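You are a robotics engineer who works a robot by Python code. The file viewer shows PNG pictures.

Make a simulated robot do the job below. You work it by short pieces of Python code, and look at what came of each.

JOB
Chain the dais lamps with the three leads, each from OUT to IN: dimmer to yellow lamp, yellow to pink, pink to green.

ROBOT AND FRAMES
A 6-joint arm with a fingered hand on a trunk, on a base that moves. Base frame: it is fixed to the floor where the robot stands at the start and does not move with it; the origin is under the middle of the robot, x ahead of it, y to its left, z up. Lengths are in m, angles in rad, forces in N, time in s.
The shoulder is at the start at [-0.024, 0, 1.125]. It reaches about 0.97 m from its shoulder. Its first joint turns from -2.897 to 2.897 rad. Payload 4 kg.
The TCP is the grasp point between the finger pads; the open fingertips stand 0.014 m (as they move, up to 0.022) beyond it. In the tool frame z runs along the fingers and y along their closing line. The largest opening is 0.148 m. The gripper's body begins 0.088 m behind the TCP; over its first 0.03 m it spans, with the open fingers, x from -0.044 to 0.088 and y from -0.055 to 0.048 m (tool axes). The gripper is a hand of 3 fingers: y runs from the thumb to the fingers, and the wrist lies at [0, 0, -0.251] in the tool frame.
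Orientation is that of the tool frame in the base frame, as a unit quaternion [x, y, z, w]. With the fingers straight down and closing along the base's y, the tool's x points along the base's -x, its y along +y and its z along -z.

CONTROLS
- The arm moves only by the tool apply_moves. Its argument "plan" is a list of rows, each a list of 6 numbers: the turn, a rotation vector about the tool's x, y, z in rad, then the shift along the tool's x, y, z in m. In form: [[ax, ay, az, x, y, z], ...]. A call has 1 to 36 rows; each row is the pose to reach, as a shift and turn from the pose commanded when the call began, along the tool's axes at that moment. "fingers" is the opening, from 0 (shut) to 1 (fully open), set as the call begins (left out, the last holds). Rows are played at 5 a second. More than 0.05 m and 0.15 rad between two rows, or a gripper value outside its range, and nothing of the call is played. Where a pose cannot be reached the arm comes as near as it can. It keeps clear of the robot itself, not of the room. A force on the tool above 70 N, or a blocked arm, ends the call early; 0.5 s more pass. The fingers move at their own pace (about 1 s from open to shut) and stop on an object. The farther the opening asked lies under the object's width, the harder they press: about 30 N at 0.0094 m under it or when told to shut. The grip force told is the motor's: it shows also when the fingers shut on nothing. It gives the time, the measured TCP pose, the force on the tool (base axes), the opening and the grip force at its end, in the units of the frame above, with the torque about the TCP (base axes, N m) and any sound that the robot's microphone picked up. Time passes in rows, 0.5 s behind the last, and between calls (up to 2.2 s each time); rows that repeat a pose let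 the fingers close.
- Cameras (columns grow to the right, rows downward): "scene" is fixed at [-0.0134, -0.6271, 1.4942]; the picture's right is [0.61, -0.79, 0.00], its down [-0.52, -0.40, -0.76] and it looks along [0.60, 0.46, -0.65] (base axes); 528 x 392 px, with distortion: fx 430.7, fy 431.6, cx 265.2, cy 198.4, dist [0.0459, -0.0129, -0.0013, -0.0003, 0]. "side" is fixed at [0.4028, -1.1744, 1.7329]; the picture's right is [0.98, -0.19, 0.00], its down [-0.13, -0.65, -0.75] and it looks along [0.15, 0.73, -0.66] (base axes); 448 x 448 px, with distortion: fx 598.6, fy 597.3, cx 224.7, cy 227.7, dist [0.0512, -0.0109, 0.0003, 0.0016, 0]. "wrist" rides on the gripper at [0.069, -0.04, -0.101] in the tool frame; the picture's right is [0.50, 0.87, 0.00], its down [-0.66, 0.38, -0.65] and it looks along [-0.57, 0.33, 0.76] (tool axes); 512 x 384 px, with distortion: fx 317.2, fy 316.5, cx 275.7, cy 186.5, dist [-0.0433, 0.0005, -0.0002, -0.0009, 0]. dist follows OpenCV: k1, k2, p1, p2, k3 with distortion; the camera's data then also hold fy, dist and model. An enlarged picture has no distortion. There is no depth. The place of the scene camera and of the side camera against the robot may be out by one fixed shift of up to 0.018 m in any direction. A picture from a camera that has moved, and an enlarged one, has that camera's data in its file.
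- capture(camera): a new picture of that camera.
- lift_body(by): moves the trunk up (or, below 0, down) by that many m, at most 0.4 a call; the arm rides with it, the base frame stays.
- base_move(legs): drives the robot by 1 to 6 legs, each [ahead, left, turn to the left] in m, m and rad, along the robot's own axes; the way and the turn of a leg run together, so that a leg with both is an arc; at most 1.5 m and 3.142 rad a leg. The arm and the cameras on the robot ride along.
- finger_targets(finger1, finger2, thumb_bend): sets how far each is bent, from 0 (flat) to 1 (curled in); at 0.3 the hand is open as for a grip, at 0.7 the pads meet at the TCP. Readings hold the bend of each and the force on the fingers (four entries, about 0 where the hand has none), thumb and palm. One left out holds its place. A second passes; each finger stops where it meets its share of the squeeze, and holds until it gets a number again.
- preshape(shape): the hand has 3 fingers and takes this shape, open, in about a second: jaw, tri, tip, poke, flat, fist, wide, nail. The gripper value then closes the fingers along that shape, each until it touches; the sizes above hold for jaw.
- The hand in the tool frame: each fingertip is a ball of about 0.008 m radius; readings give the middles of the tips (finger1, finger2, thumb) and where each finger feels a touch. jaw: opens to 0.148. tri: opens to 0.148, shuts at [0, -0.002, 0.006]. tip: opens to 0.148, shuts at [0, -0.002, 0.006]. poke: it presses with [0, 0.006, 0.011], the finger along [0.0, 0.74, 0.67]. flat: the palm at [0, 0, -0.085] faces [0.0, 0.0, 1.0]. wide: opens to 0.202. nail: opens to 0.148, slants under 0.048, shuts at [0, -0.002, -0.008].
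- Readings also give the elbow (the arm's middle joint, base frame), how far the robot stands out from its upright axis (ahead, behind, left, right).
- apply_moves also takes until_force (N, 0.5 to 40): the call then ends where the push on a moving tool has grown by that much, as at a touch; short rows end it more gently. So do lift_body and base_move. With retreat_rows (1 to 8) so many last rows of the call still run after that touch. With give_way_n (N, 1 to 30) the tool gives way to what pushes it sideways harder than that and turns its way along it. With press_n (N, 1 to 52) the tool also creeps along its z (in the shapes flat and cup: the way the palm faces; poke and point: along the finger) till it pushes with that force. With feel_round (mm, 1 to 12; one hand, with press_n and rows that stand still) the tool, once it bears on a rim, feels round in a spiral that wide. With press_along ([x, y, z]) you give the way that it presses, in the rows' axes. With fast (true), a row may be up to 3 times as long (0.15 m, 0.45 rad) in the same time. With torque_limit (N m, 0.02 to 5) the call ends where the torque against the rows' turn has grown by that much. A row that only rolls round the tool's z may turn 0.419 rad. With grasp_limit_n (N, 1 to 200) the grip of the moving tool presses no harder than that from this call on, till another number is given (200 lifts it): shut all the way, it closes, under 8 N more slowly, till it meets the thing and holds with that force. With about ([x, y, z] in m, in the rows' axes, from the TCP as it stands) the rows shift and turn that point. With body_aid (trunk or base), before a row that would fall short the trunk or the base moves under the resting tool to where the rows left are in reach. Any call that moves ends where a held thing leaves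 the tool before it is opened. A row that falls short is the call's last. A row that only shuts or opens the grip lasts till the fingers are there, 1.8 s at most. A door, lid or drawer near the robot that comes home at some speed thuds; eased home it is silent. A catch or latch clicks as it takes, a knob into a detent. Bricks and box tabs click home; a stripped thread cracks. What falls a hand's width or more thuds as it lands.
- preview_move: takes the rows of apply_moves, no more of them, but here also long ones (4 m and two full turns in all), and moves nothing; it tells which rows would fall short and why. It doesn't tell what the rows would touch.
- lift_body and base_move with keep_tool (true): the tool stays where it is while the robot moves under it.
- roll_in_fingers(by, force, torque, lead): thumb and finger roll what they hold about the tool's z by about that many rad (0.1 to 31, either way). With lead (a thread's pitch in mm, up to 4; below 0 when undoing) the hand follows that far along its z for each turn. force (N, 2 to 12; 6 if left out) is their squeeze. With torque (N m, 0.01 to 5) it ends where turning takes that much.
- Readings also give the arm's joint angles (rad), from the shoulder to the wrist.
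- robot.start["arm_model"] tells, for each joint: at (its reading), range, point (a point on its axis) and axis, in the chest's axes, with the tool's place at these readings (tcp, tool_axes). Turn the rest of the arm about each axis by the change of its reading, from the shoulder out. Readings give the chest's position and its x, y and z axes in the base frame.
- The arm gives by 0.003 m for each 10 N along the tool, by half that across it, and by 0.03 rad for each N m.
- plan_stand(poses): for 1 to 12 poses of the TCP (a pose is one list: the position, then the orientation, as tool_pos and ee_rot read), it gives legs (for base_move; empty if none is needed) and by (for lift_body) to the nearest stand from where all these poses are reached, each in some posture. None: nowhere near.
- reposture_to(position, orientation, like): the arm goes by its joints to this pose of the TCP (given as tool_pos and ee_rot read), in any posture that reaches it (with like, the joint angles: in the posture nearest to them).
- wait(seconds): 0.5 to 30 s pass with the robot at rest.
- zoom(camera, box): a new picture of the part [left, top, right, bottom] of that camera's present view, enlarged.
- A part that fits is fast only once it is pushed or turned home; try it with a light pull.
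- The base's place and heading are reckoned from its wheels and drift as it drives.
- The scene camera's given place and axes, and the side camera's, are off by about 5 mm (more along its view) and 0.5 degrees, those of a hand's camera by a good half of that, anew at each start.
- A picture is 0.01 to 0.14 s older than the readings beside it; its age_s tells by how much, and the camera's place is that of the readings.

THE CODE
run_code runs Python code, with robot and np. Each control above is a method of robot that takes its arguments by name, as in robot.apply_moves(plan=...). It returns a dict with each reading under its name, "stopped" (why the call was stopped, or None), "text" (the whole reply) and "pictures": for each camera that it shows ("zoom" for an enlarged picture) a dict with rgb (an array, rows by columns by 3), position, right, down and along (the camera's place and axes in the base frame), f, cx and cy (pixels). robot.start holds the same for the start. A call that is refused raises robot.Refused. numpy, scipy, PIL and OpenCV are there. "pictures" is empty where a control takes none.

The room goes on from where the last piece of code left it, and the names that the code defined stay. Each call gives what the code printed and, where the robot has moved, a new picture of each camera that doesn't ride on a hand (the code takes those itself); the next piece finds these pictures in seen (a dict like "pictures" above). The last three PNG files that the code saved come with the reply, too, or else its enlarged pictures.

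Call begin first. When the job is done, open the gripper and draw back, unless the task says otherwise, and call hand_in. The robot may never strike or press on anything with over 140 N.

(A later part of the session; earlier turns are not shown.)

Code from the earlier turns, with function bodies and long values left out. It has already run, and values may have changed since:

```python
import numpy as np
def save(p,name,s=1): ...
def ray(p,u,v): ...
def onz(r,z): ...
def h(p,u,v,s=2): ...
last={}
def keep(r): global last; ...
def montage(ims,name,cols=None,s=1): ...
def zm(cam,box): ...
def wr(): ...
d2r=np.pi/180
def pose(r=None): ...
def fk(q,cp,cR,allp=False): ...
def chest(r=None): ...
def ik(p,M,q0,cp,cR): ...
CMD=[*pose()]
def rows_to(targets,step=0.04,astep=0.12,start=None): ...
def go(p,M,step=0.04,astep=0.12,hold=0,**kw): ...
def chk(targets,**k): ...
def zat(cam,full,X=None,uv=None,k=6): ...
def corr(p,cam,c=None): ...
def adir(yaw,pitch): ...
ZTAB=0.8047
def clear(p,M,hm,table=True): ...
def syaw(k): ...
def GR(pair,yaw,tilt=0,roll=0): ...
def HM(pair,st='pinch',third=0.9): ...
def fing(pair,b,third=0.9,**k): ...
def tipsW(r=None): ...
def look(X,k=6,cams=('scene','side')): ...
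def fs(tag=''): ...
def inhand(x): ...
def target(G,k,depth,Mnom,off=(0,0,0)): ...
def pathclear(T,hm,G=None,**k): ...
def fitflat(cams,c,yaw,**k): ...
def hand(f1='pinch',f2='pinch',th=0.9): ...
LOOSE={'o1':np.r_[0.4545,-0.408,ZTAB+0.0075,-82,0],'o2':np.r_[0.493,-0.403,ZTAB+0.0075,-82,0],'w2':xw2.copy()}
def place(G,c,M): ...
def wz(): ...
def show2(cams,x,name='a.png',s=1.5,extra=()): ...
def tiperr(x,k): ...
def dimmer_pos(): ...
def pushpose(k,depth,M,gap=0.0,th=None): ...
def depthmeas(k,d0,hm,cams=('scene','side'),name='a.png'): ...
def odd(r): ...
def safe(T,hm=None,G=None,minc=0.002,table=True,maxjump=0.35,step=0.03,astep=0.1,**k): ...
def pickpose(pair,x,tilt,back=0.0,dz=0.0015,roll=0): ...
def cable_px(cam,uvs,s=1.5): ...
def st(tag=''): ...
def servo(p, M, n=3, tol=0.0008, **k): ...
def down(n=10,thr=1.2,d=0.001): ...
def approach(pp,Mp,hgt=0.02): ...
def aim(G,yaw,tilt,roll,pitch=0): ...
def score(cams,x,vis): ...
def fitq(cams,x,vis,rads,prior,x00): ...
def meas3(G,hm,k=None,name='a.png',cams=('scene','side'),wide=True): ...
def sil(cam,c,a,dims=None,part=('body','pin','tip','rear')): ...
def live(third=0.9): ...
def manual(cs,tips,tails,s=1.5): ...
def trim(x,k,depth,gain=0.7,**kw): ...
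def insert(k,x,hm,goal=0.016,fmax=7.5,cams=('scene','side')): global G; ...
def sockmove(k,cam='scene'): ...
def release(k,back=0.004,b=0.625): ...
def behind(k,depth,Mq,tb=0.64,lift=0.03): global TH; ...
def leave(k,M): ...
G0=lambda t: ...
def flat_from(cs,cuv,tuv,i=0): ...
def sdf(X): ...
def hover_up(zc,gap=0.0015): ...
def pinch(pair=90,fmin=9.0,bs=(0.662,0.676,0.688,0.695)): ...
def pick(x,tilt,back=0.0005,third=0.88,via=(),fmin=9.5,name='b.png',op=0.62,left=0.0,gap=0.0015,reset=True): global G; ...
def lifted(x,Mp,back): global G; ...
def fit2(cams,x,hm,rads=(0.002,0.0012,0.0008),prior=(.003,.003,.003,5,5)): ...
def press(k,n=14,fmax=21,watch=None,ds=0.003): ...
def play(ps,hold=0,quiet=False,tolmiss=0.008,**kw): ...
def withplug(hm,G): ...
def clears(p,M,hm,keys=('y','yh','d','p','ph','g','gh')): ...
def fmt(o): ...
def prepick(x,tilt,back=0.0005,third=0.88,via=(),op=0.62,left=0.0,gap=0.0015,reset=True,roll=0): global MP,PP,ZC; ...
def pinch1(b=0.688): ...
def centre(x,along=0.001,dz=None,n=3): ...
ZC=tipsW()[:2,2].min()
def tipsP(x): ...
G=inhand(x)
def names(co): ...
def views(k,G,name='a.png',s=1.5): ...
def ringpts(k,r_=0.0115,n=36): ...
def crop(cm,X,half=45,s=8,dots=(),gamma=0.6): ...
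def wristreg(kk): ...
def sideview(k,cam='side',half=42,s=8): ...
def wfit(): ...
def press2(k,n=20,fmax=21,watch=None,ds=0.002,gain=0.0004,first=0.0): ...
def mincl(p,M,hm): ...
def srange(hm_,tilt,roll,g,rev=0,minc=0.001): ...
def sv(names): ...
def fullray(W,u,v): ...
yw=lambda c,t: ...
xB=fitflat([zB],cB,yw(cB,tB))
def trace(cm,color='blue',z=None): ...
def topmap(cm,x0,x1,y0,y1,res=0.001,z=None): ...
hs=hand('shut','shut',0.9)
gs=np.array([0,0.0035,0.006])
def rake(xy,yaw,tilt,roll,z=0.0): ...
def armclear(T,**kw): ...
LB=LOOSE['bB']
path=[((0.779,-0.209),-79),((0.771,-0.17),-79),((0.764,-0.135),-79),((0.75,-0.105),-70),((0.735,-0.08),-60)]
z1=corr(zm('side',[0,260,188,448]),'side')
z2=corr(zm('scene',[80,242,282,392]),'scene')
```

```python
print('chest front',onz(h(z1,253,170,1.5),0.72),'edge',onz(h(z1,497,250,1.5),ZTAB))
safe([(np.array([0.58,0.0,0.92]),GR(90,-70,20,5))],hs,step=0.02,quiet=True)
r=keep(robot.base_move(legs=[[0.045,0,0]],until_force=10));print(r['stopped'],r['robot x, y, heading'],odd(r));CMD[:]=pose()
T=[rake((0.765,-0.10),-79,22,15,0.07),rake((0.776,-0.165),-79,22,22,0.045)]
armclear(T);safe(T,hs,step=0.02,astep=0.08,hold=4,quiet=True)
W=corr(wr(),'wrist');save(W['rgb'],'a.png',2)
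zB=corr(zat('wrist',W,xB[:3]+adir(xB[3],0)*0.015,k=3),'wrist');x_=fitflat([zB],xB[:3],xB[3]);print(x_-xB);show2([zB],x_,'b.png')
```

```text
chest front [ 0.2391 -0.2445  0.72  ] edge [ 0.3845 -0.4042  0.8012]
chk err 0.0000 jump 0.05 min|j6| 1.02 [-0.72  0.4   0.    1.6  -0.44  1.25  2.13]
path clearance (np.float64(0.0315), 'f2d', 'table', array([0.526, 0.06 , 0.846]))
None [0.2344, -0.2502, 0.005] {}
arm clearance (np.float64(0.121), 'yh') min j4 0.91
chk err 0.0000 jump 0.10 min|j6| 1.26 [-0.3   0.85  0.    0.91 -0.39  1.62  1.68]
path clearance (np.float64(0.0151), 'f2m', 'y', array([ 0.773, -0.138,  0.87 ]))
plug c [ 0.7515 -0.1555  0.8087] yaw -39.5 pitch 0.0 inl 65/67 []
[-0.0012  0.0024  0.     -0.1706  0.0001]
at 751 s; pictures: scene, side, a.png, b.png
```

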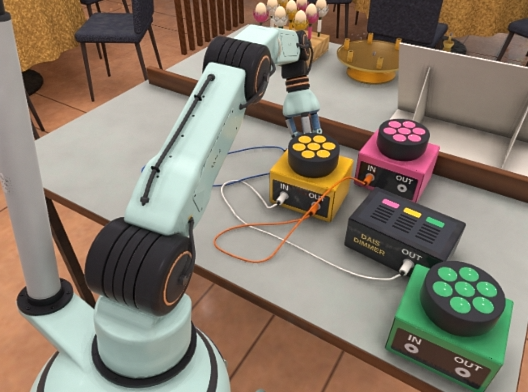

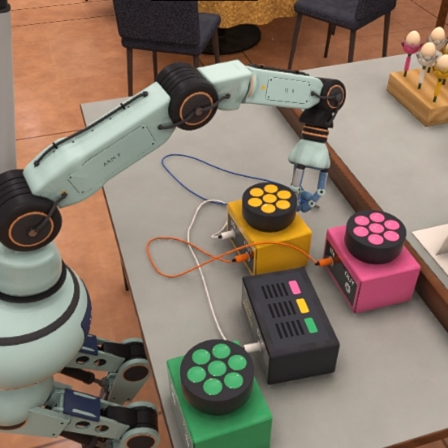

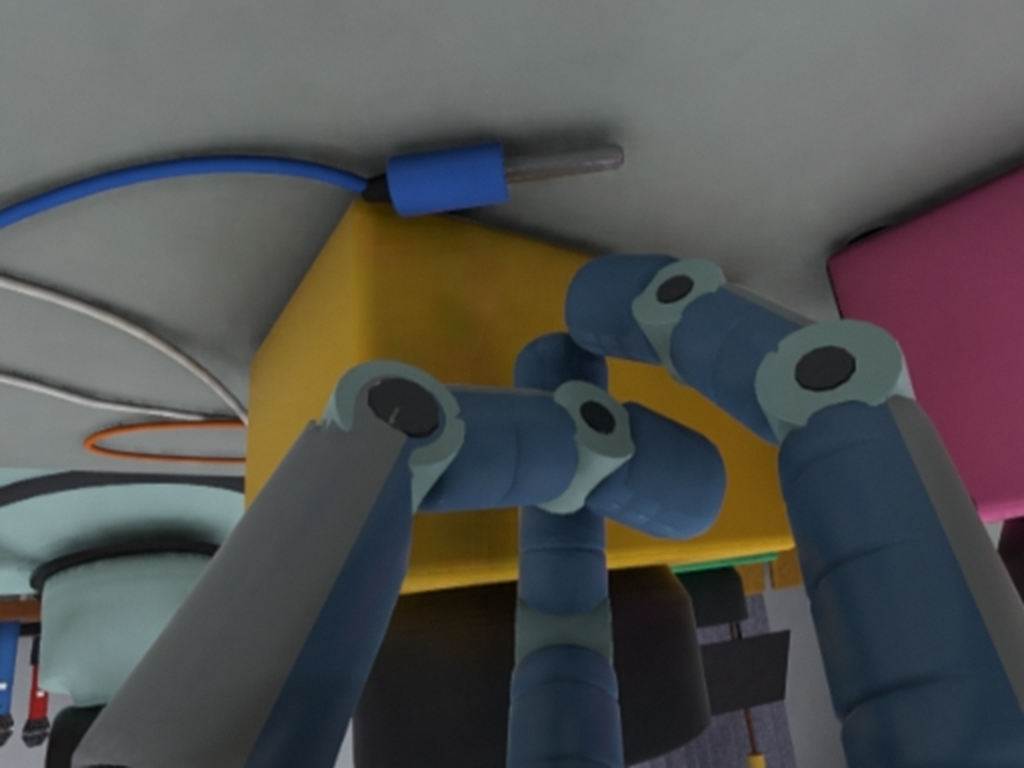

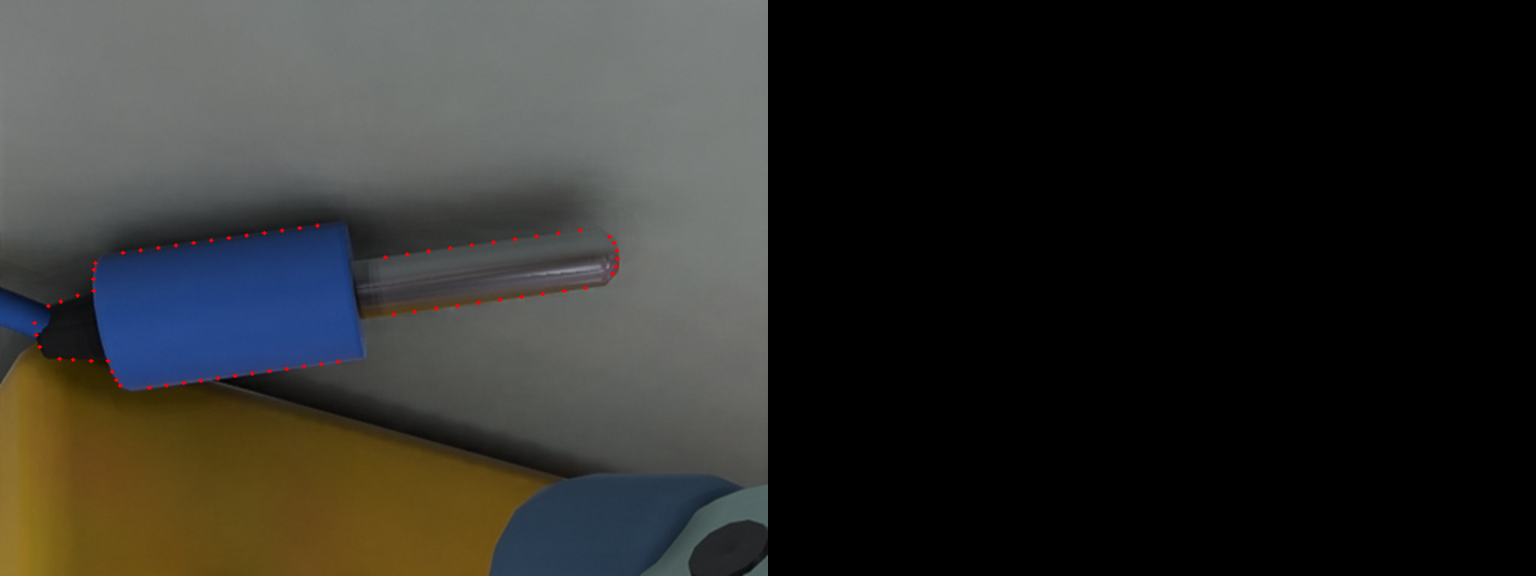

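```python
T=[rake((0.776,-0.207),-79,22,24,0.03),rake((0.776,-0.207),-79,22,24,0.003)]
armclear(T);r=safe(T,hs,step=0.008,astep=0.05,hold=3,quiet=True,until_force=3);st();print(tipsW(),last['mean force'])
LOOSE.pop('bB',None);W0=[wr()]
for xy in ((0.772,-0.185),(0.768,-0.165),(0.764,-0.148)):
    r=safe([rake(xy,-79,22,24,0.003)],hs,step=0.004,hold=2,quiet=True,until_force=3,table=False);print(last.get('mean force'),last['stopped'],last['finger forces']);W0.append(wr())
    if not r or r['stopped']: break
montage(W0,'a.png',2,1.5)
```

```text
arm clearance (np.float64(0.078), 'yh') min j4 0.93
chk err 0.0000 jump 0.03 min|j6| 1.55 [-0.24  0.89  0.    0.96 -0.41  1.55  1.65]
path clearance (np.float64(0.0039), 'f1d', 'table', array([ 0.777, -0.201,  0.82 ]))
 754.5 [[0.0075, 0.0049, 0.0069], [-0.0083, 0.0049, 0.0062], [-0.0003, 0.0229, -0.0258]] [0.0, 0.0, 0.1, 0.0, 0.1, 0.0] None None
[[ 0.7858 -0.2073  0.8142]
 [ 0.7718 -0.2098  0.8211]
 [ 0.7942 -0.2101  0.8513]] [0.24, 0.23, 0.03]
chk err 0.0000 jump 0.01 min|j6| 1.55 [-0.27  0.9   0.    0.95 -0.4   1.57  1.67]
path clearance (np.float64(0.0079), 'f2p', 'y', array([ 0.776, -0.197,  0.82 ]))
[0.2, 0.01, 0.09] None [0.1, 0.0, 0.0, 0.0, 0.0, 0.0]
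chk err 0.0000 jump 0.01 min|j6| 1.57 [-0.3   0.91  0.    0.93 -0.39  1.58  1.7 ]
path clearance (np.float64(0.008), 'f2p', 'y', array([ 0.769, -0.163,  0.82 ]))
[-0.09, 0.23, 0.14] None [0.1, 0.0, 0.0, 0.1, 0.1, 0.0]
chk err 0.0000 jump 0.01 min|j6| 1.58 [-0.33  0.91  0.    0.92 -0.38  1.6   1.72]
path clearance (np.float64(0.0074), 'f2p', 'y', array([ 0.765, -0.142,  0.82 ]))
[0.03, 0.02, 0.24] None [0.3, 0.0, 0.1, 0.1, 0.1, 0.1]
at 761 s; pictures: scene, side, a.png
```

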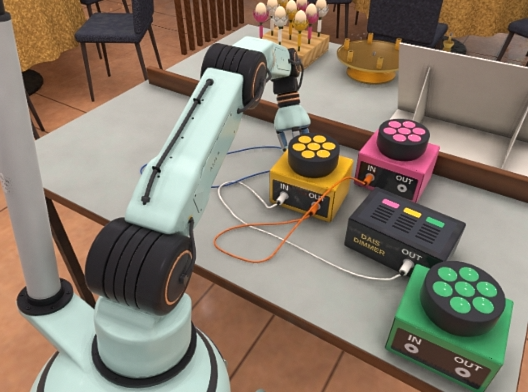

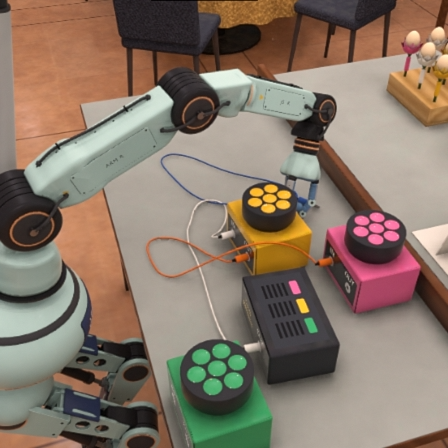

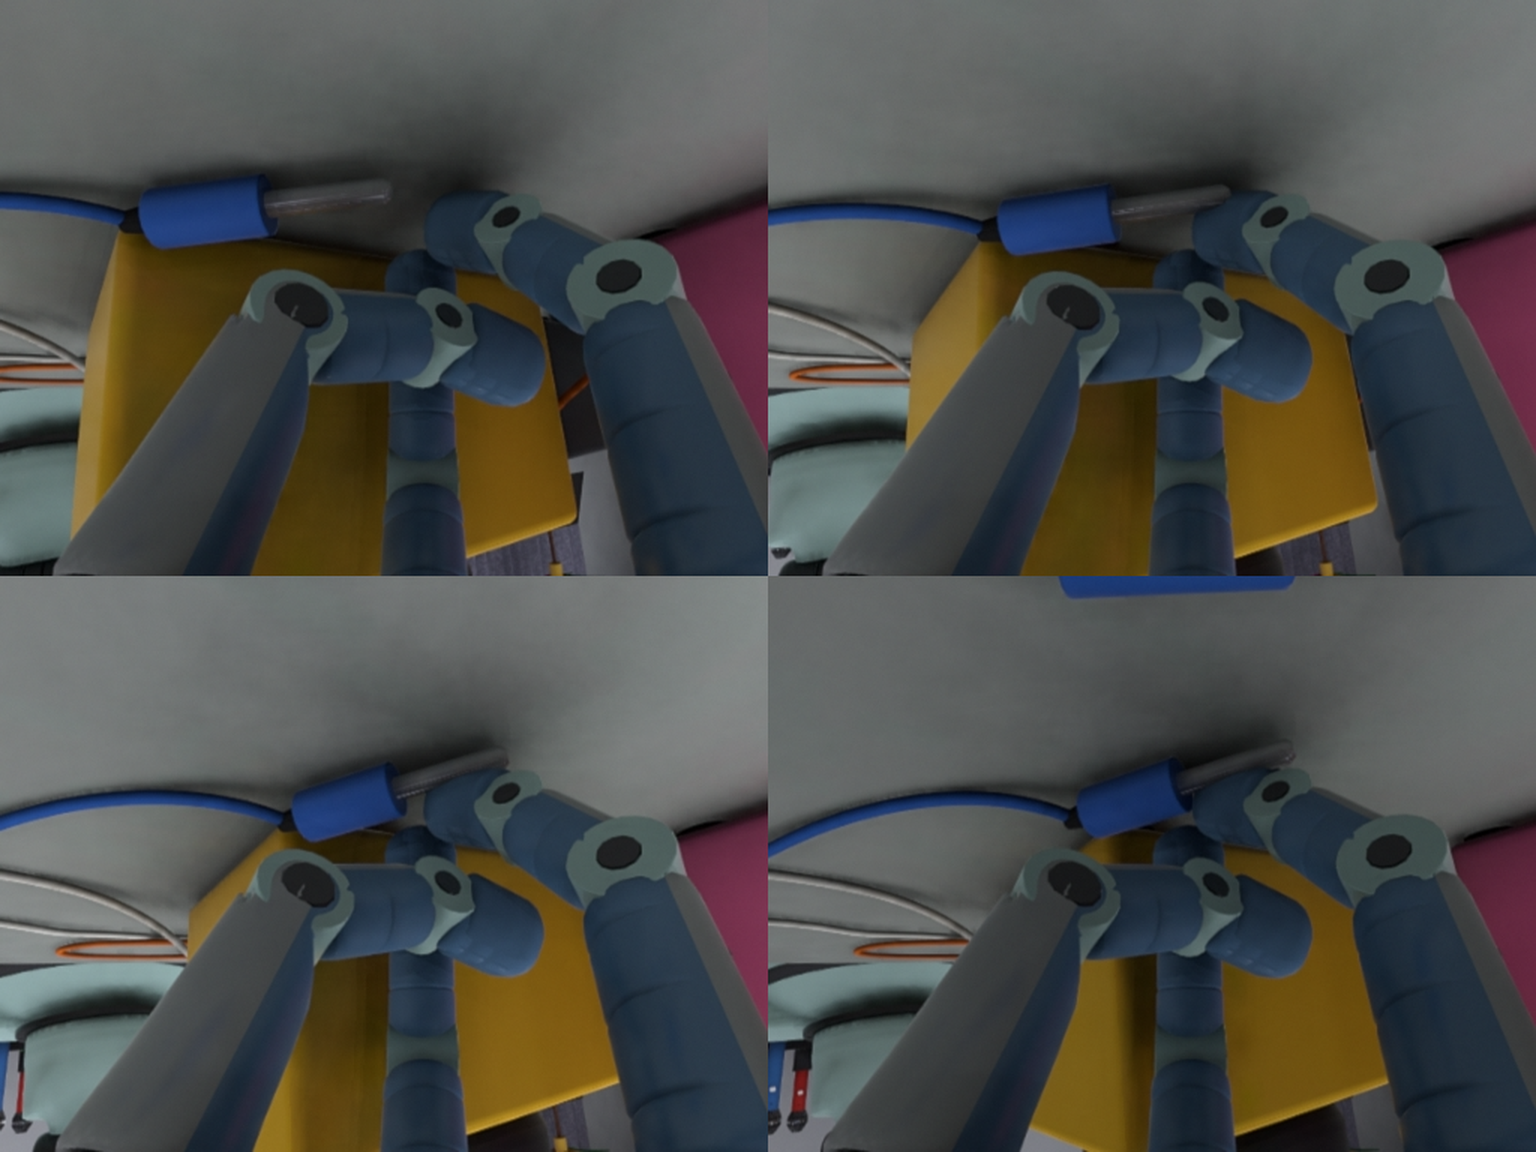

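```python
W0=[]
for xy,ro in (((0.759,-0.128),22),((0.752,-0.108),16),((0.744,-0.088),10),((0.738,-0.068),6)):
    r=safe([rake(xy,-79,22,ro,0.003)],hs,step=0.004,astep=0.03,hold=2,quiet=True,until_force=3,table=False);print(last.get('mean force'),last['stopped'],last['finger forces']);W0.append(wr())
    if not r or r['stopped']: break
montage(W0,'a.png',2,1.5)
go(CMD[0]+adir(-79,0)*0.006,CMD[1],hold=1,quiet=True);go(CMD[0]+[0,0,0.06],CMD[1],step=0.015,hold=4,quiet=True)
W=corr(wr(),'wrist');save(W['rgb'],'b.png',2)
```

```text
chk err 0.0000 jump 0.01 min|j6| 1.56 [-0.36  0.89  0.    0.96 -0.38  1.56  1.77]
path clearance (np.float64(0.006), 'f2p', 'y', array([ 0.762, -0.13 ,  0.82 ]))
[-0.11, -0.03, 0.46] None [0.0, 0.0, 0.1, 0.0, 0.0, 0.0]
chk err 0.0000 jump 0.03 min|j6| 1.41 [-0.4   0.81  0.    1.11 -0.39  1.41  1.87]
path clearance (np.float64(0.0105), 'f2p', 'y', array([ 0.758, -0.118,  0.82 ]))
[0.14, 0.05, 0.09] None [0.1, 0.0, 0.0, 0.0, 0.1, 0.1]
chk err 0.0000 jump 0.03 min|j6| 1.28 [-0.45  0.74  0.    1.25 -0.43  1.28  1.99]
path clearance (np.float64(0.0267), 'f2m', 'y', array([ 0.75 , -0.098,  0.82 ]))
[0.2, -0.31, 0.45] None [0.2, 0.0, 0.1, 0.1, 0.1, 0.0]
chk err 0.0000 jump 0.02 min|j6| 1.21 [-0.49  0.71  0.    1.31 -0.46  1.21  2.07]
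path clearance (np.float64(0.0325), 'f1m', 'bA', array([ 0.742, -0.078,  0.819]))
[-0.06, 0.05, -0.1] None [0.0, 0.0, 0.0, 0.0, 0.1, 0.1]
at 772 s; pictures: scene, side, a.png, b.png
```

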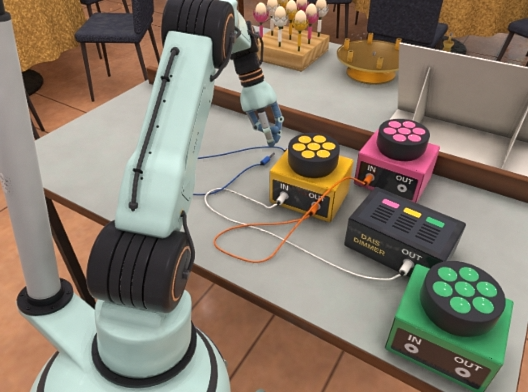

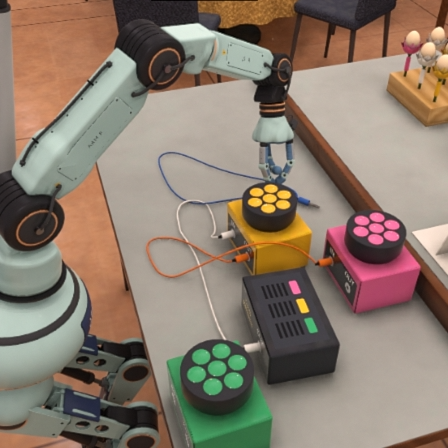

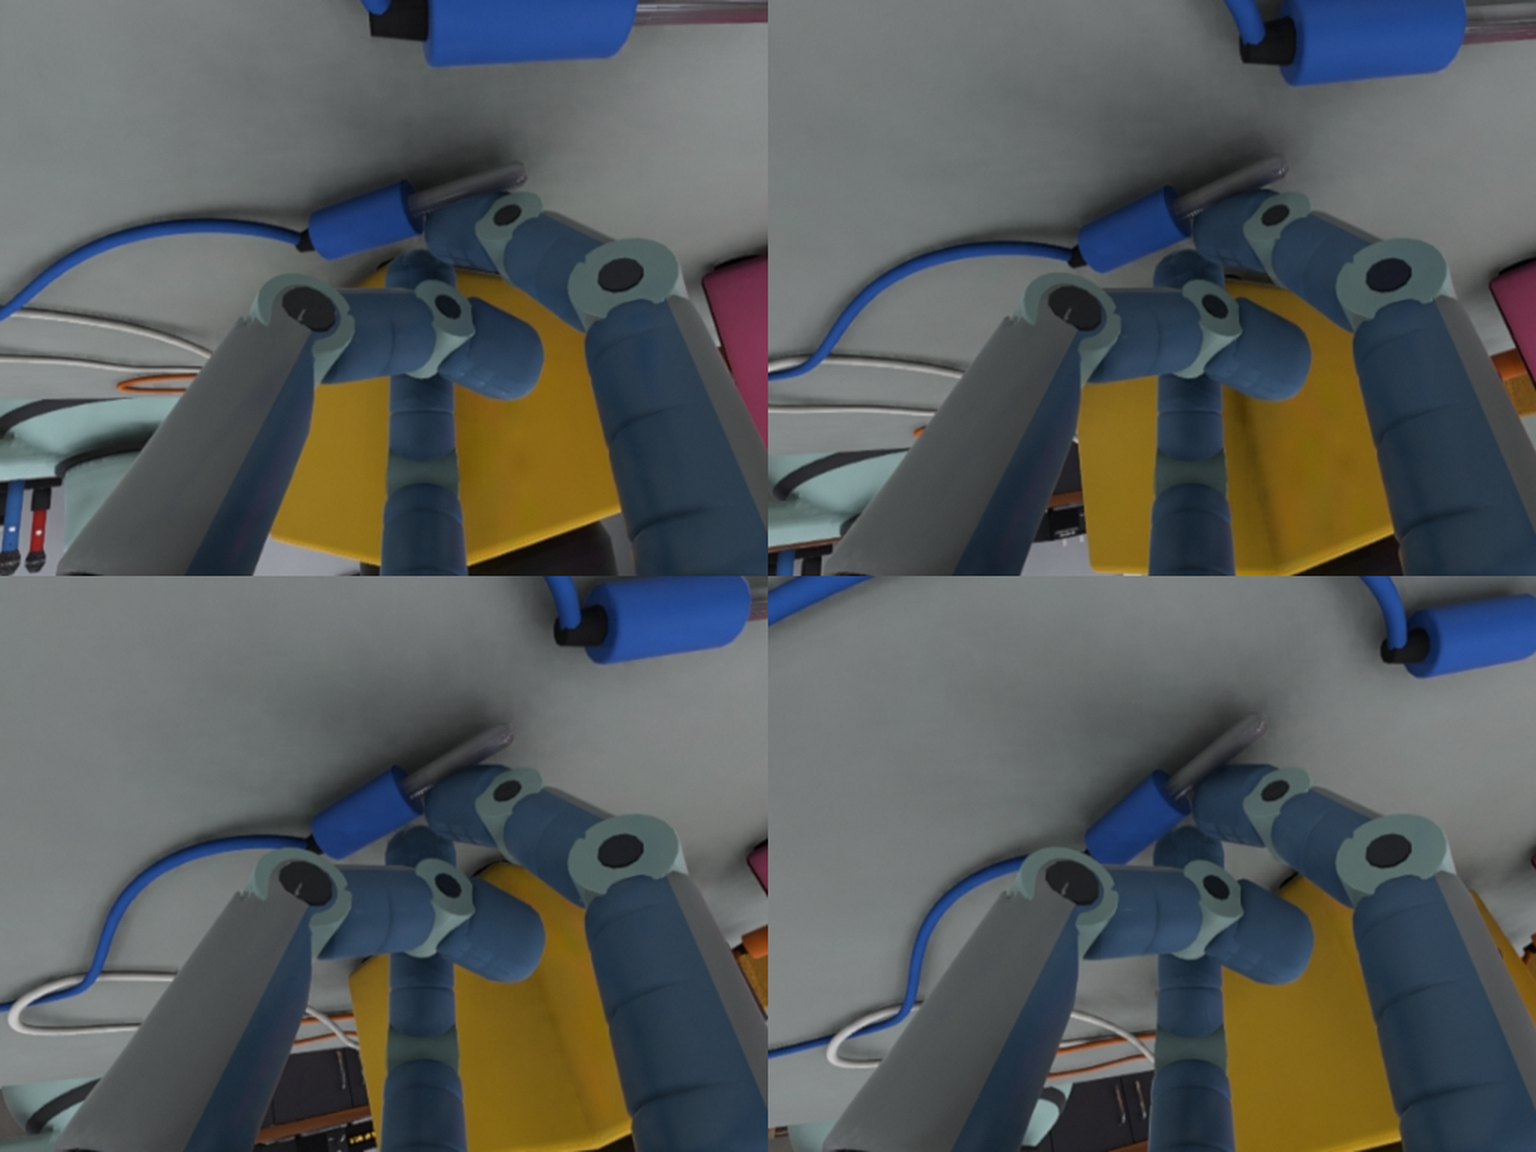

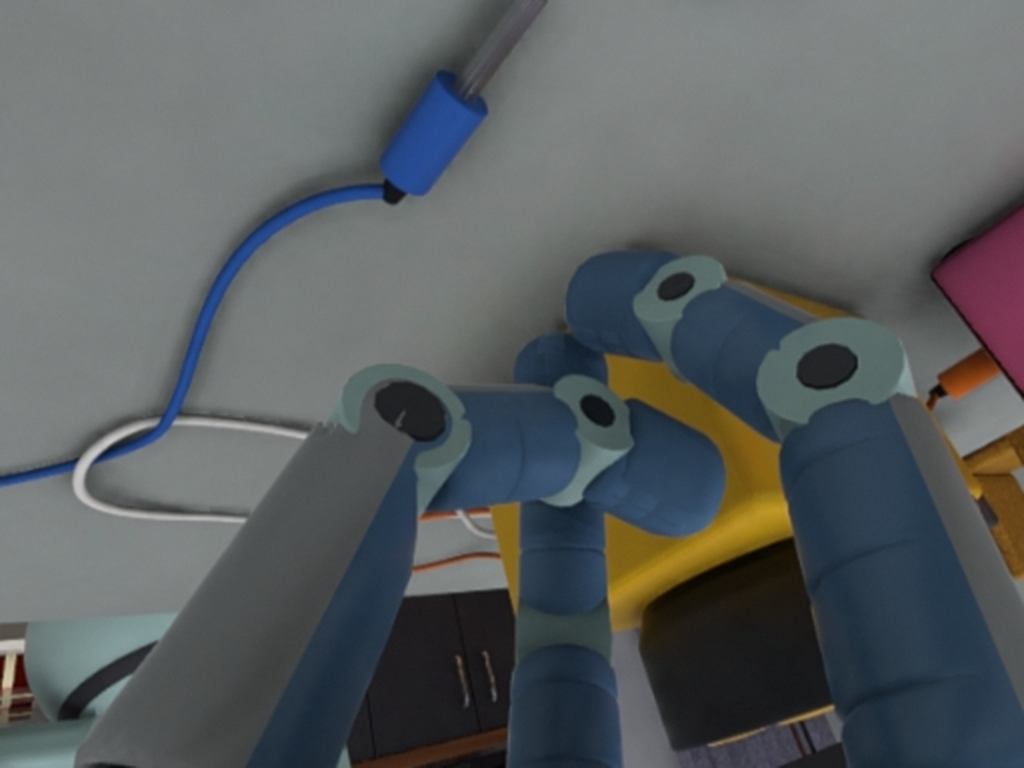

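```python
cB=onz(ray(W,433/2,134/2),ZTAB+0.0075);tB=onz(ray(W,532/2,4/2),ZTAB+0.0075)
zB=corr(zat('wrist',W,cB,k=3),'wrist');sB=look(cB,6,('scene',))[0]
print(fitflat([zB],cB,yw(cB,tB)),fitflat([sB],cB,yw(cB,tB)))
xB=fitflat([zB,sB],cB,yw(cB,tB));show2([zB,sB],xB,'a.png')
for tilt in (0,3,10,20):
    pp,Mp=pickpose(90,xB,tilt,back=-0.003,dz=0.001);print(tilt,clear(pp,Mp,HM(90,'open'),False));chk([(pp+[0,0,0.06],Mp),(pp,Mp)])
c2=look([0.6,0.0,0.81],1.8,('side',))[0];save(topmap(c2,0.35,0.88,-0.4,0.3,0.0007),'b.png')
```

```text
plug c [ 0.7317 -0.057   0.8087] yaw 2.9 pitch -0.0 inl 61/63 []
plug c [ 0.7333 -0.0575  0.8087] yaw 2.7 pitch -0.0 inl 67/67 []
[ 0.7317 -0.057   0.8087  2.8627 -0.    ] [ 0.7333 -0.0575  0.8087  2.6513 -0.    ]
plug c [ 0.7315 -0.0572  0.8082] yaw 2.8 pitch -0.0 inl 111/123 []
0 (np.float64(0.0359), 'palm', 'y')
chk err 0.0000 jump 0.14 min|j6| 0.86 [-0.35  0.55  0.    1.56 -0.09  0.86  0.36]
3 (np.float64(0.0347), 'f2p', 'y')
chk err 0.0000 jump 0.15 min|j6| 0.78 [-0.36  0.52  0.    1.61 -0.12  0.78  0.39]
10 (np.float64(0.0321), 'f2p', 'y')
chk err 0.0000 jump 0.17 min|j6| 0.60 [-0.38  0.47  0.    1.74 -0.23  0.6   0.5 ]
20 (np.float64(0.0299), 'f2p', 'y')
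chk err 0.0000 jump 0.18 min|j6| 0.37 [-0.41  0.42  0.    1.9  -0.56  0.37  0.84]
at 772 s; pictures: a.png, b.png
```

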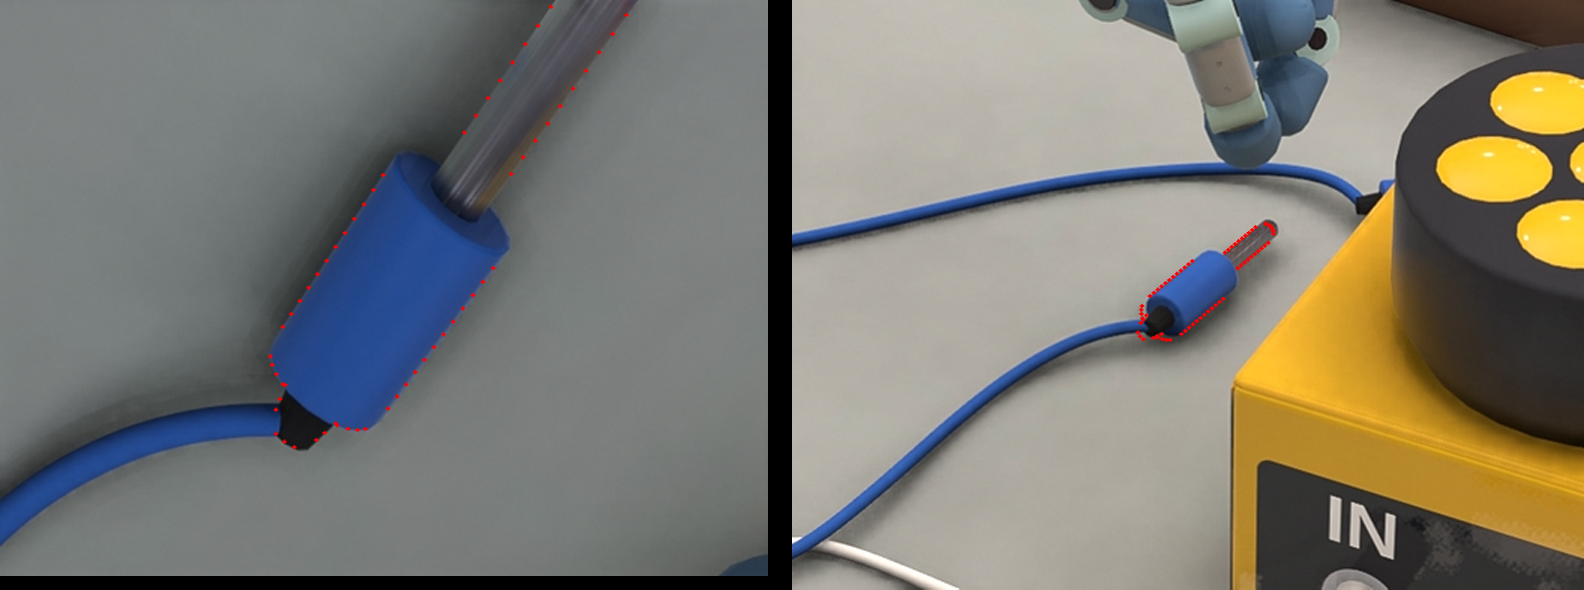

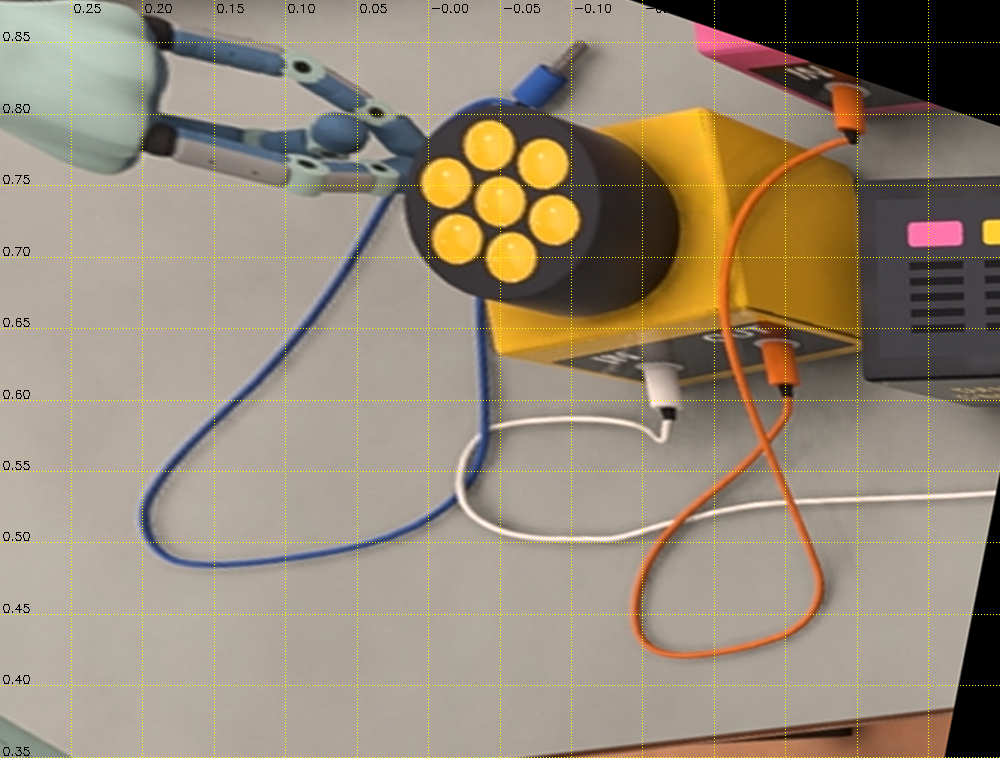

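```python
T=[(CMD[0]+[0,0.01,0.03],GR(90,-50,10,3)),(CMD[0]+[-0.005,0.015,0.03],GR(90,-15,3,0))]
print(prepick(xB,2,back=-0.003,via=T,gap=0.001))
centre(xB,0.006,None)
cs=look(xB[:3],6,('scene',))+[corr(wz(),'wrist')];x_=fit2(cs[1:],xB,HM(90,'open'),prior=(.003,.003,.0003,3,.3));show2(cs,x_,'a.png');tipsP(x_);print(tipsW()[:2,2],ZC)
```

```text
pick clearance (np.float64(0.0352), 'f2p', 'y')
chk err 0.0000 jump 0.10 min|j6| 0.80 [-0.36  0.53  0.    1.59 -0.11  0.8   0.38]
chk err 0.0000 jump 0.10 min|j6| 0.93 [-0.37  0.45  0.    1.55 -0.1   0.93  0.38]
path clearance (np.float64(0.0385), 'f2p', 'y', array([ 0.727, -0.057,  0.875]))
servo err [-0.8697  0.4379  1.1207]
down 4 [0.8086 0.8082] [0.4, 0.13, 1.6] [0.5, 0.0] [[0.0187, 0.0048, 0.0151], None, None]
raised [0.0021 0.0016] [0.0, 0.0]
 790.8 [[0.0174, 0.0092, 0.0058], [-0.0168, 0.0104, 0.0064], [0.0004, 0.0187, -0.0173]] [0.0, 0.0, 0.0, 0.0, 0.0, 0.0] None None
[0.0021 0.0016] [-0.1697 -1.7621  0.8207]
tips in plug frame [[  4.5  15.6   2.1]
 [  5.6 -18.6   1.5]]
True
tips in plug frame [[  5.7  17.5   0.4]
 [  6.8 -16.7  -0.2]] [0.0, 0.0]
plug [ 0.7331 -0.0574  0.8083  3.4029  0.0304] woff [0.  0.4] inl 53/58 [58]
tips in plug frame [[  4.3  17.7   0.3]
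 [  5.1 -16.5  -0.2]]
[0.8086 0.8081] 0.8082011501580817
at 792 s; pictures: scene, side, a.png
```

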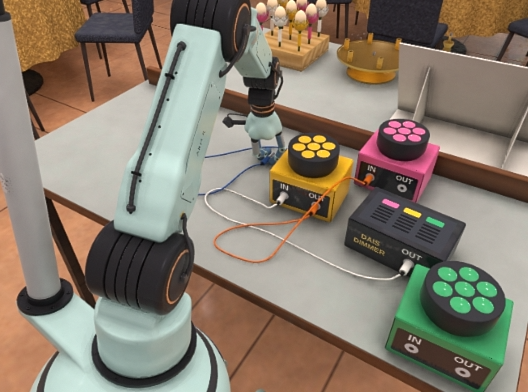

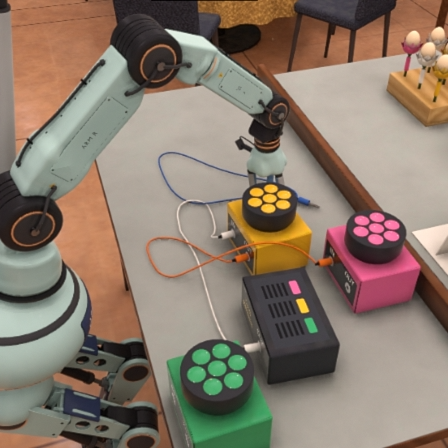

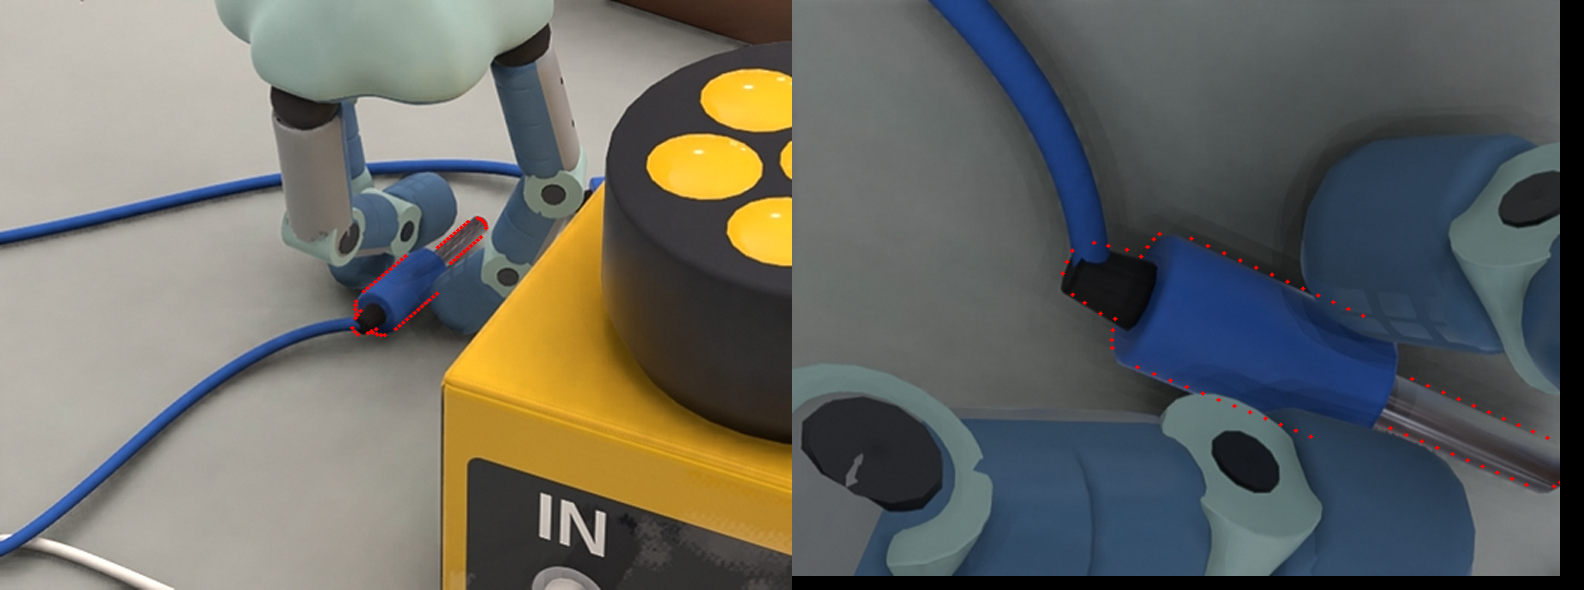

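```python
go(CMD[0]+adir(xB[3],0)*0.002+[0,0,0.0004],CMD[1],hold=4,quiet=True);st();print(tipsW()[:2,2],last['mean force'])
W0=[wz()]
if sum(last['finger forces'][:2])<0.5:
    pinch1(0.689);W0.append(wz());print(tipsW()[:2,2])
    if min(last['finger forces'][:2])>4: print(lifted(xB,MP,-0.003));W0.append(wz())
montage(W0,'a.png',3)
for i in range(2):
    keep(robot.wait(seconds=1.5));st()
```

```text
792.9 [[0.0174, 0.0092, 0.0058], [-0.0168, 0.0104, 0.0064], [0.0004, 0.0187, -0.0173]] [0.0, 0.0, 0.0, 0.1, 0.0, 0.0] None None
[0.8107 0.8102] [0.16, 0.07, -0.09]
pinch 795.6 [[0.0129, 0.0037, 0.0071], [-0.012, 0.0035, 0.0068], [0.0004, 0.0187, -0.0173]] [11.1, 10.6, 0.0, 0.1, 0.0, 0.1] [[0.0081, 0.0035, 0.0092], [-0.0071, 0.0039, 0.009], None] None
[1.13, 0.03, 1.94]
[0.8099 0.8102]
lift 797.3 [[0.0129, 0.0037, 0.0071], [-0.012, 0.0035, 0.0068], [0.0004, 0.0187, -0.0173]] [10.3, 10.0, 0.0, 0.0, 0.0, 0.0] [[0.0075, 0.0045, 0.0089], [-0.007, 0.0033, 0.0098], None] None
contact offset mm (out +) [1.8 3. ]
True
 798.8 [[0.0129, 0.0037, 0.0071], [-0.012, 0.0035, 0.0068], [0.0004, 0.0187, -0.0173]] [10.2, 10.0, 0.1, 0.1, 0.0, 0.0] [[0.0075, 0.0042, 0.0096], [-0.0072, 0.0032, 0.0095], None] None
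 800.3 [[0.0129, 0.0037, 0.0071], [-0.012, 0.0035, 0.0068], [0.0004, 0.0187, -0.0173]] [10.2, 9.9, 0.0, 0.0, 0.0, 0.1] [[0.0073, 0.0041, 0.009], [-0.0075, 0.0038, 0.0086], None] None
at 800 s; pictures: scene, side, a.png
```

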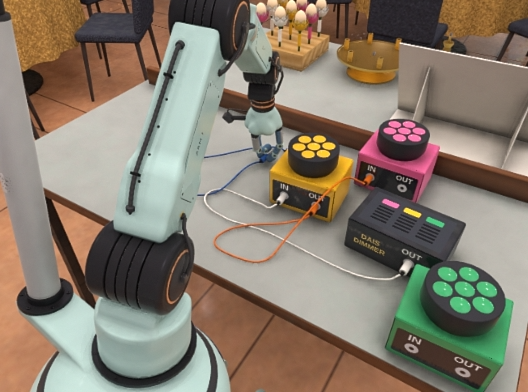

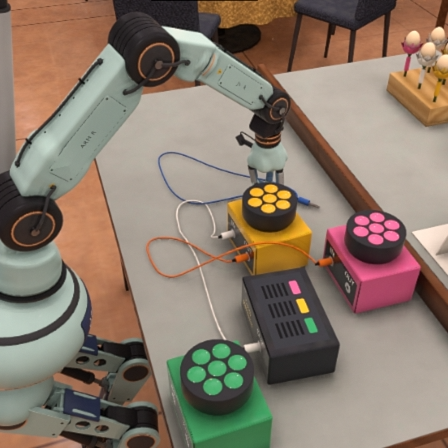

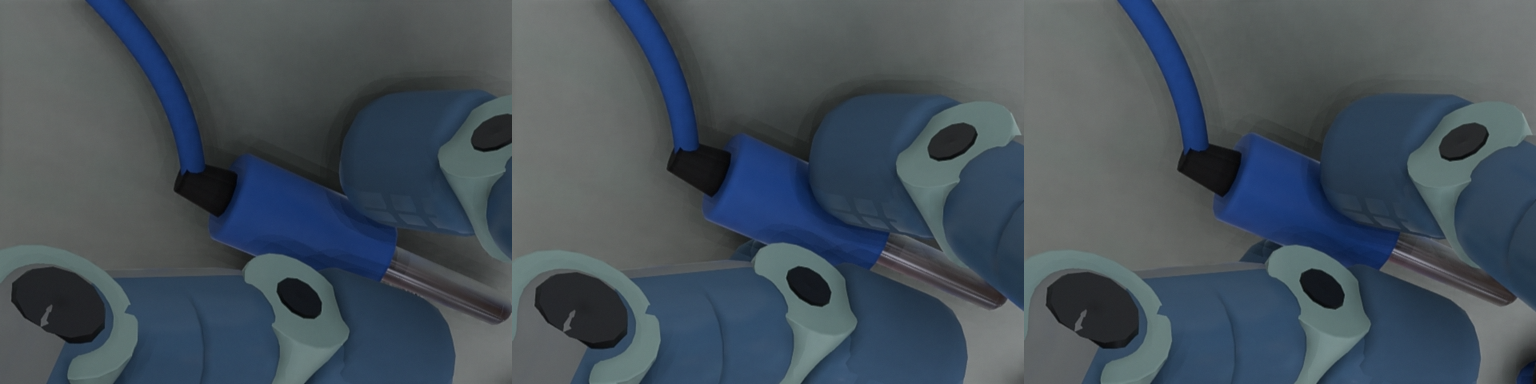

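```python
hm=live();Mc=aim(G,6,2,0)
T=[place(G,[0.715,-0.052,0.845],aim(G,4,2,0)),place(G,[0.65,-0.05,0.875],Mc),place(G,[0.565,-0.085,0.885],Mc),place(G,[0.535,-0.14,0.885],Mc)]
r=safe(T,hm,G,step=0.006,astep=0.03,hold=2,quiet=True,minc=0.01);st();print(last.get('mean force'))
x,cs=meas3(G,live(),wide=False);print(inhand(x),G);tipsP(x)
```

```text
chk err 0.0000 jump 0.02 min|j6| 0.69 [-0.34 -0.05  0.    2.28 -0.11  0.69  0.24]
path clearance (np.float64(0.0125), 'plug', 'table', array([ 0.726, -0.056,  0.83 ]))
 810.1 [[0.0129, 0.0037, 0.0071], [-0.012, 0.0035, 0.0068], [0.0004, 0.0187, -0.0173]] [10.0, 9.7, 0.0, 0.1, 0.0, 0.1] [[0.0069, 0.0038, 0.0088], [-0.0072, 0.0034, 0.0087], None] None
[0.13, 0.1, 0.31]
plug [ 0.5349 -0.1403  0.8864  9.498   1.893 ] woff [ 0.8 -1.4] inl 119/127 [44, 47, 36]
(array([-0.0007,  0.001 ,  0.008 ]), array([-0.0212,  0.9997,  0.0125])) (array([0.0002, 0.0009, 0.0092]), array([-0.0799,  0.996 ,  0.04  ]))
tips in plug frame [[  2.4  13.7   0.9]
 [  2.8 -11.2   1.2]]
at 810 s; pictures: scene, side, a.png
```

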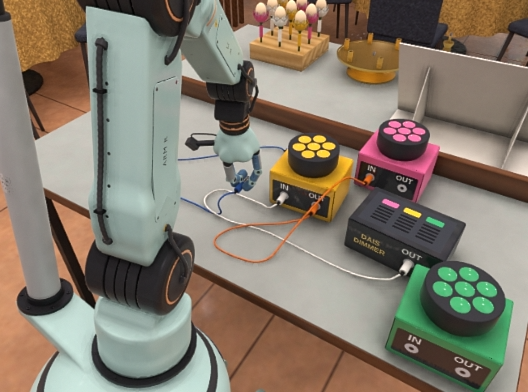

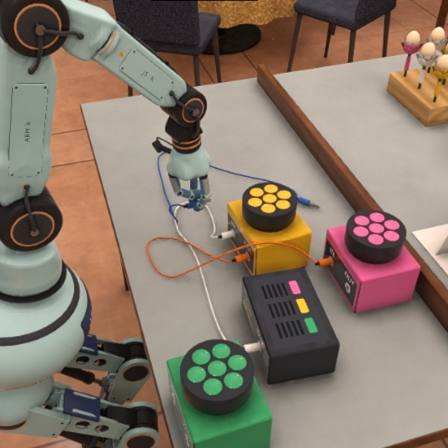

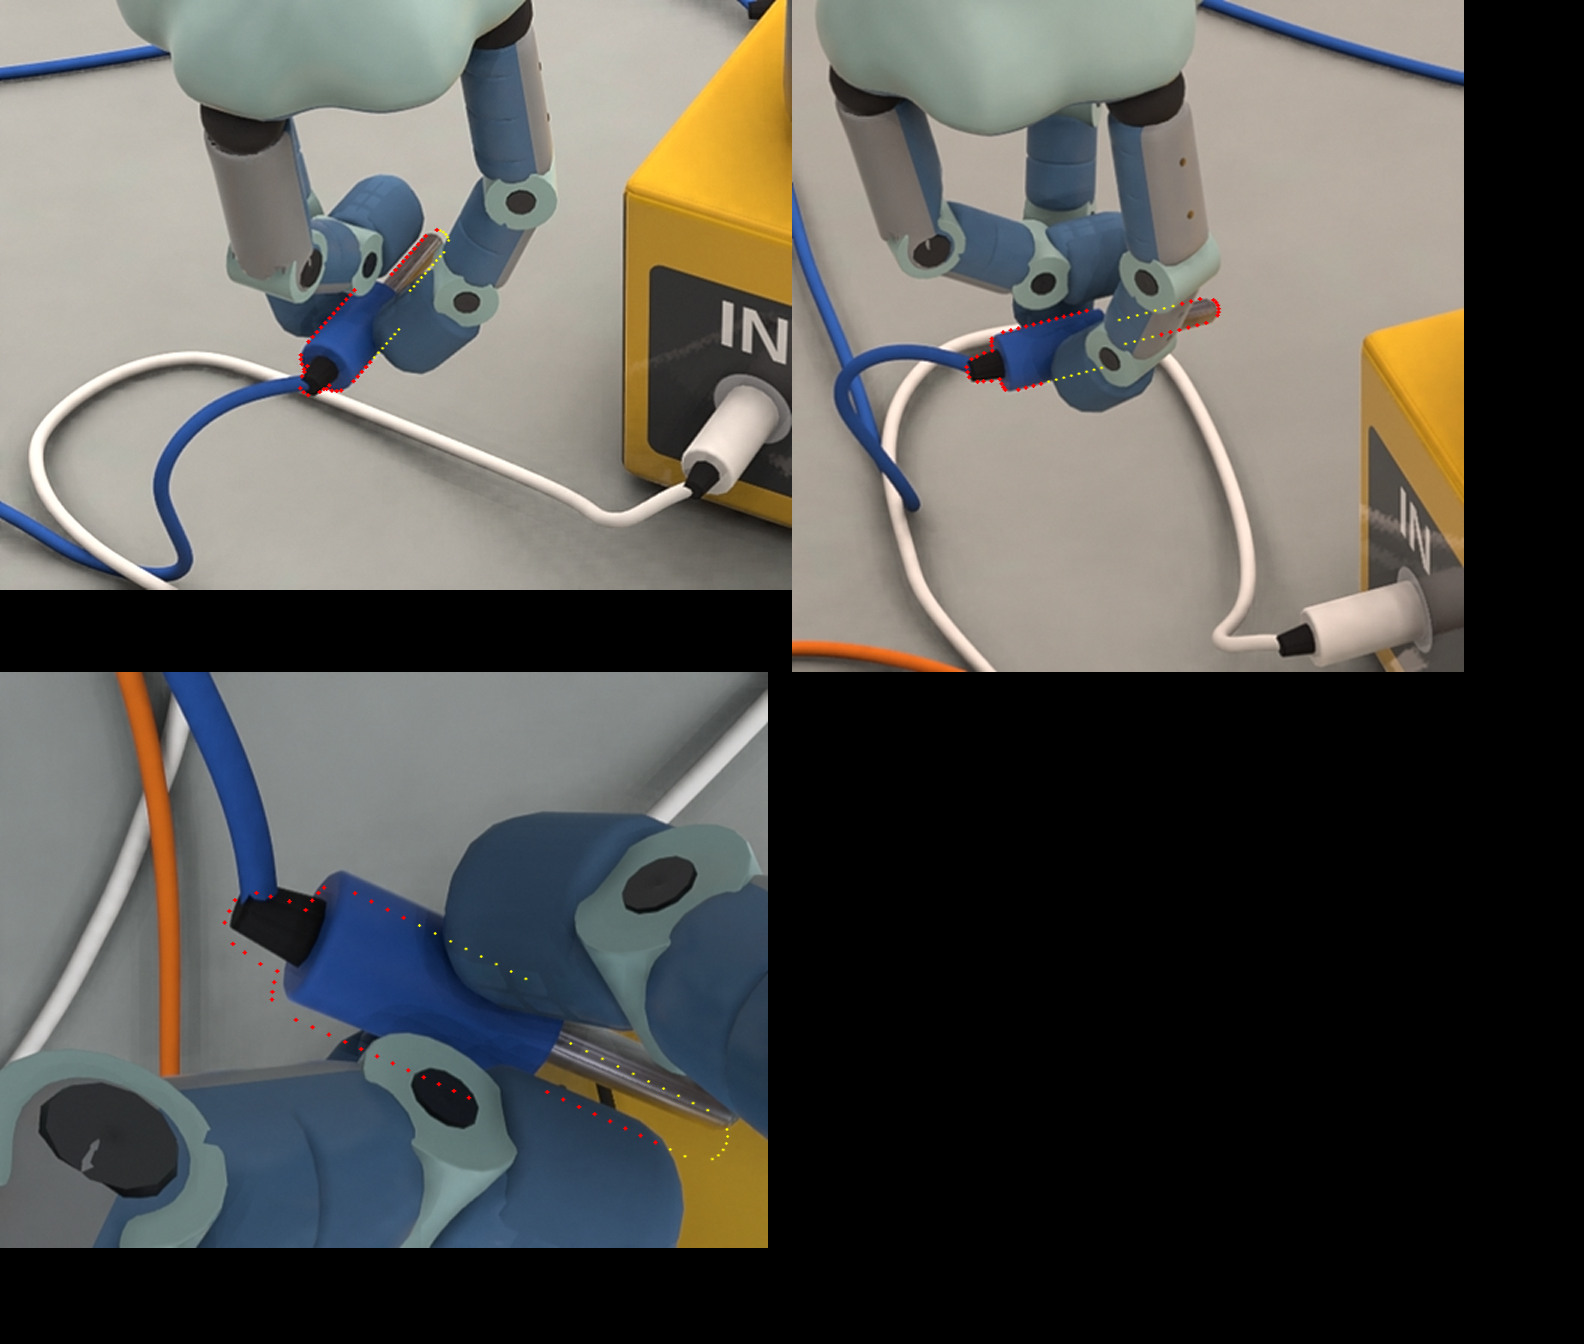

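```python
G=inhand(x);hm=live();k='pOUT';a=adir(syaw(k),0)
for tl in (0,):
  for roll in (-15,-10,-5,0):
    Mn=aim(G,syaw(k),0,roll)
    for d in (-0.004,0.008,0.011): print(roll,d,fmt(clears(*target(G,k,d,Mn),hm,keys=('y','yh','d','p','ph','o1'))))
Mn=aim(G,syaw(k),0,-8)
T=[place(G,[0.53,-0.21,0.905],aim(G,6,0,0)),place(G,[0.54,-0.32,0.915],aim(G,6,0,-4)),place(G,[0.575,-0.355,0.925],Mn)]
r=safe(T,hm,G,step=0.006,astep=0.03,hold=2,quiet=True,minc=0.01);st();print(last.get('mean force'))
cs=look([0.56,-0.22,0.84],2.5);montage(cs+[wz()],'a.png',2,1.5)
```

```text
-15 -0.004 p:f1p 17.7 d:thp -1.9
-15 0.008 p:f1p 5.8 ph:f1p 14.8 d:thp 6.8
-15 0.011 p:f1p 2.8 ph:f1p 11.9 d:thp 9.5
-10 -0.004 p:f2p 17.2 d:thp -1.1
-10 0.008 p:f1p 5.6 ph:palm 11.5 d:thp 7.0
-10 0.011 p:f1p 2.6 ph:palm 8.9 d:thp 9.6
-5 -0.004 p:f2p 16.3 ph:palm 18.5 d:thp -0.6
-5 0.008 p:f2p 4.5 ph:palm 7.5 d:thp 7.0
-5 0.011 p:f2p 1.6 ph:palm 4.7 d:thp 9.5
0 -0.004 p:f2p 16.0 ph:palm 14.9 d:thp -0.5
0 0.008 p:f2p 4.0 ph:palm 3.7 d:thp 6.8
0 0.011 p:f2p 1.0 ph:palm 1.0 d:thp 9.3
chk err 0.0000 jump 0.03 min|j6| 0.70 [ 0.4   0.02  0.    2.06  0.25  0.96 -0.67]
path clearance (np.float64(0.0296), 'plug', 'y', array([ 0.532, -0.168,  0.902]))
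 819.0 [[0.0129, 0.0037, 0.0071], [-0.012, 0.0035, 0.0068], [0.0004, 0.0187, -0.0173]] [9.8, 9.6, 0.0, 0.1, 0.0, 0.0] [[0.0064, 0.0035, 0.0092], [-0.0064, 0.0042, 0.0091], None] None
[0.06, -0.09, -0.23]
at 819 s; pictures: scene, side, a.png
```

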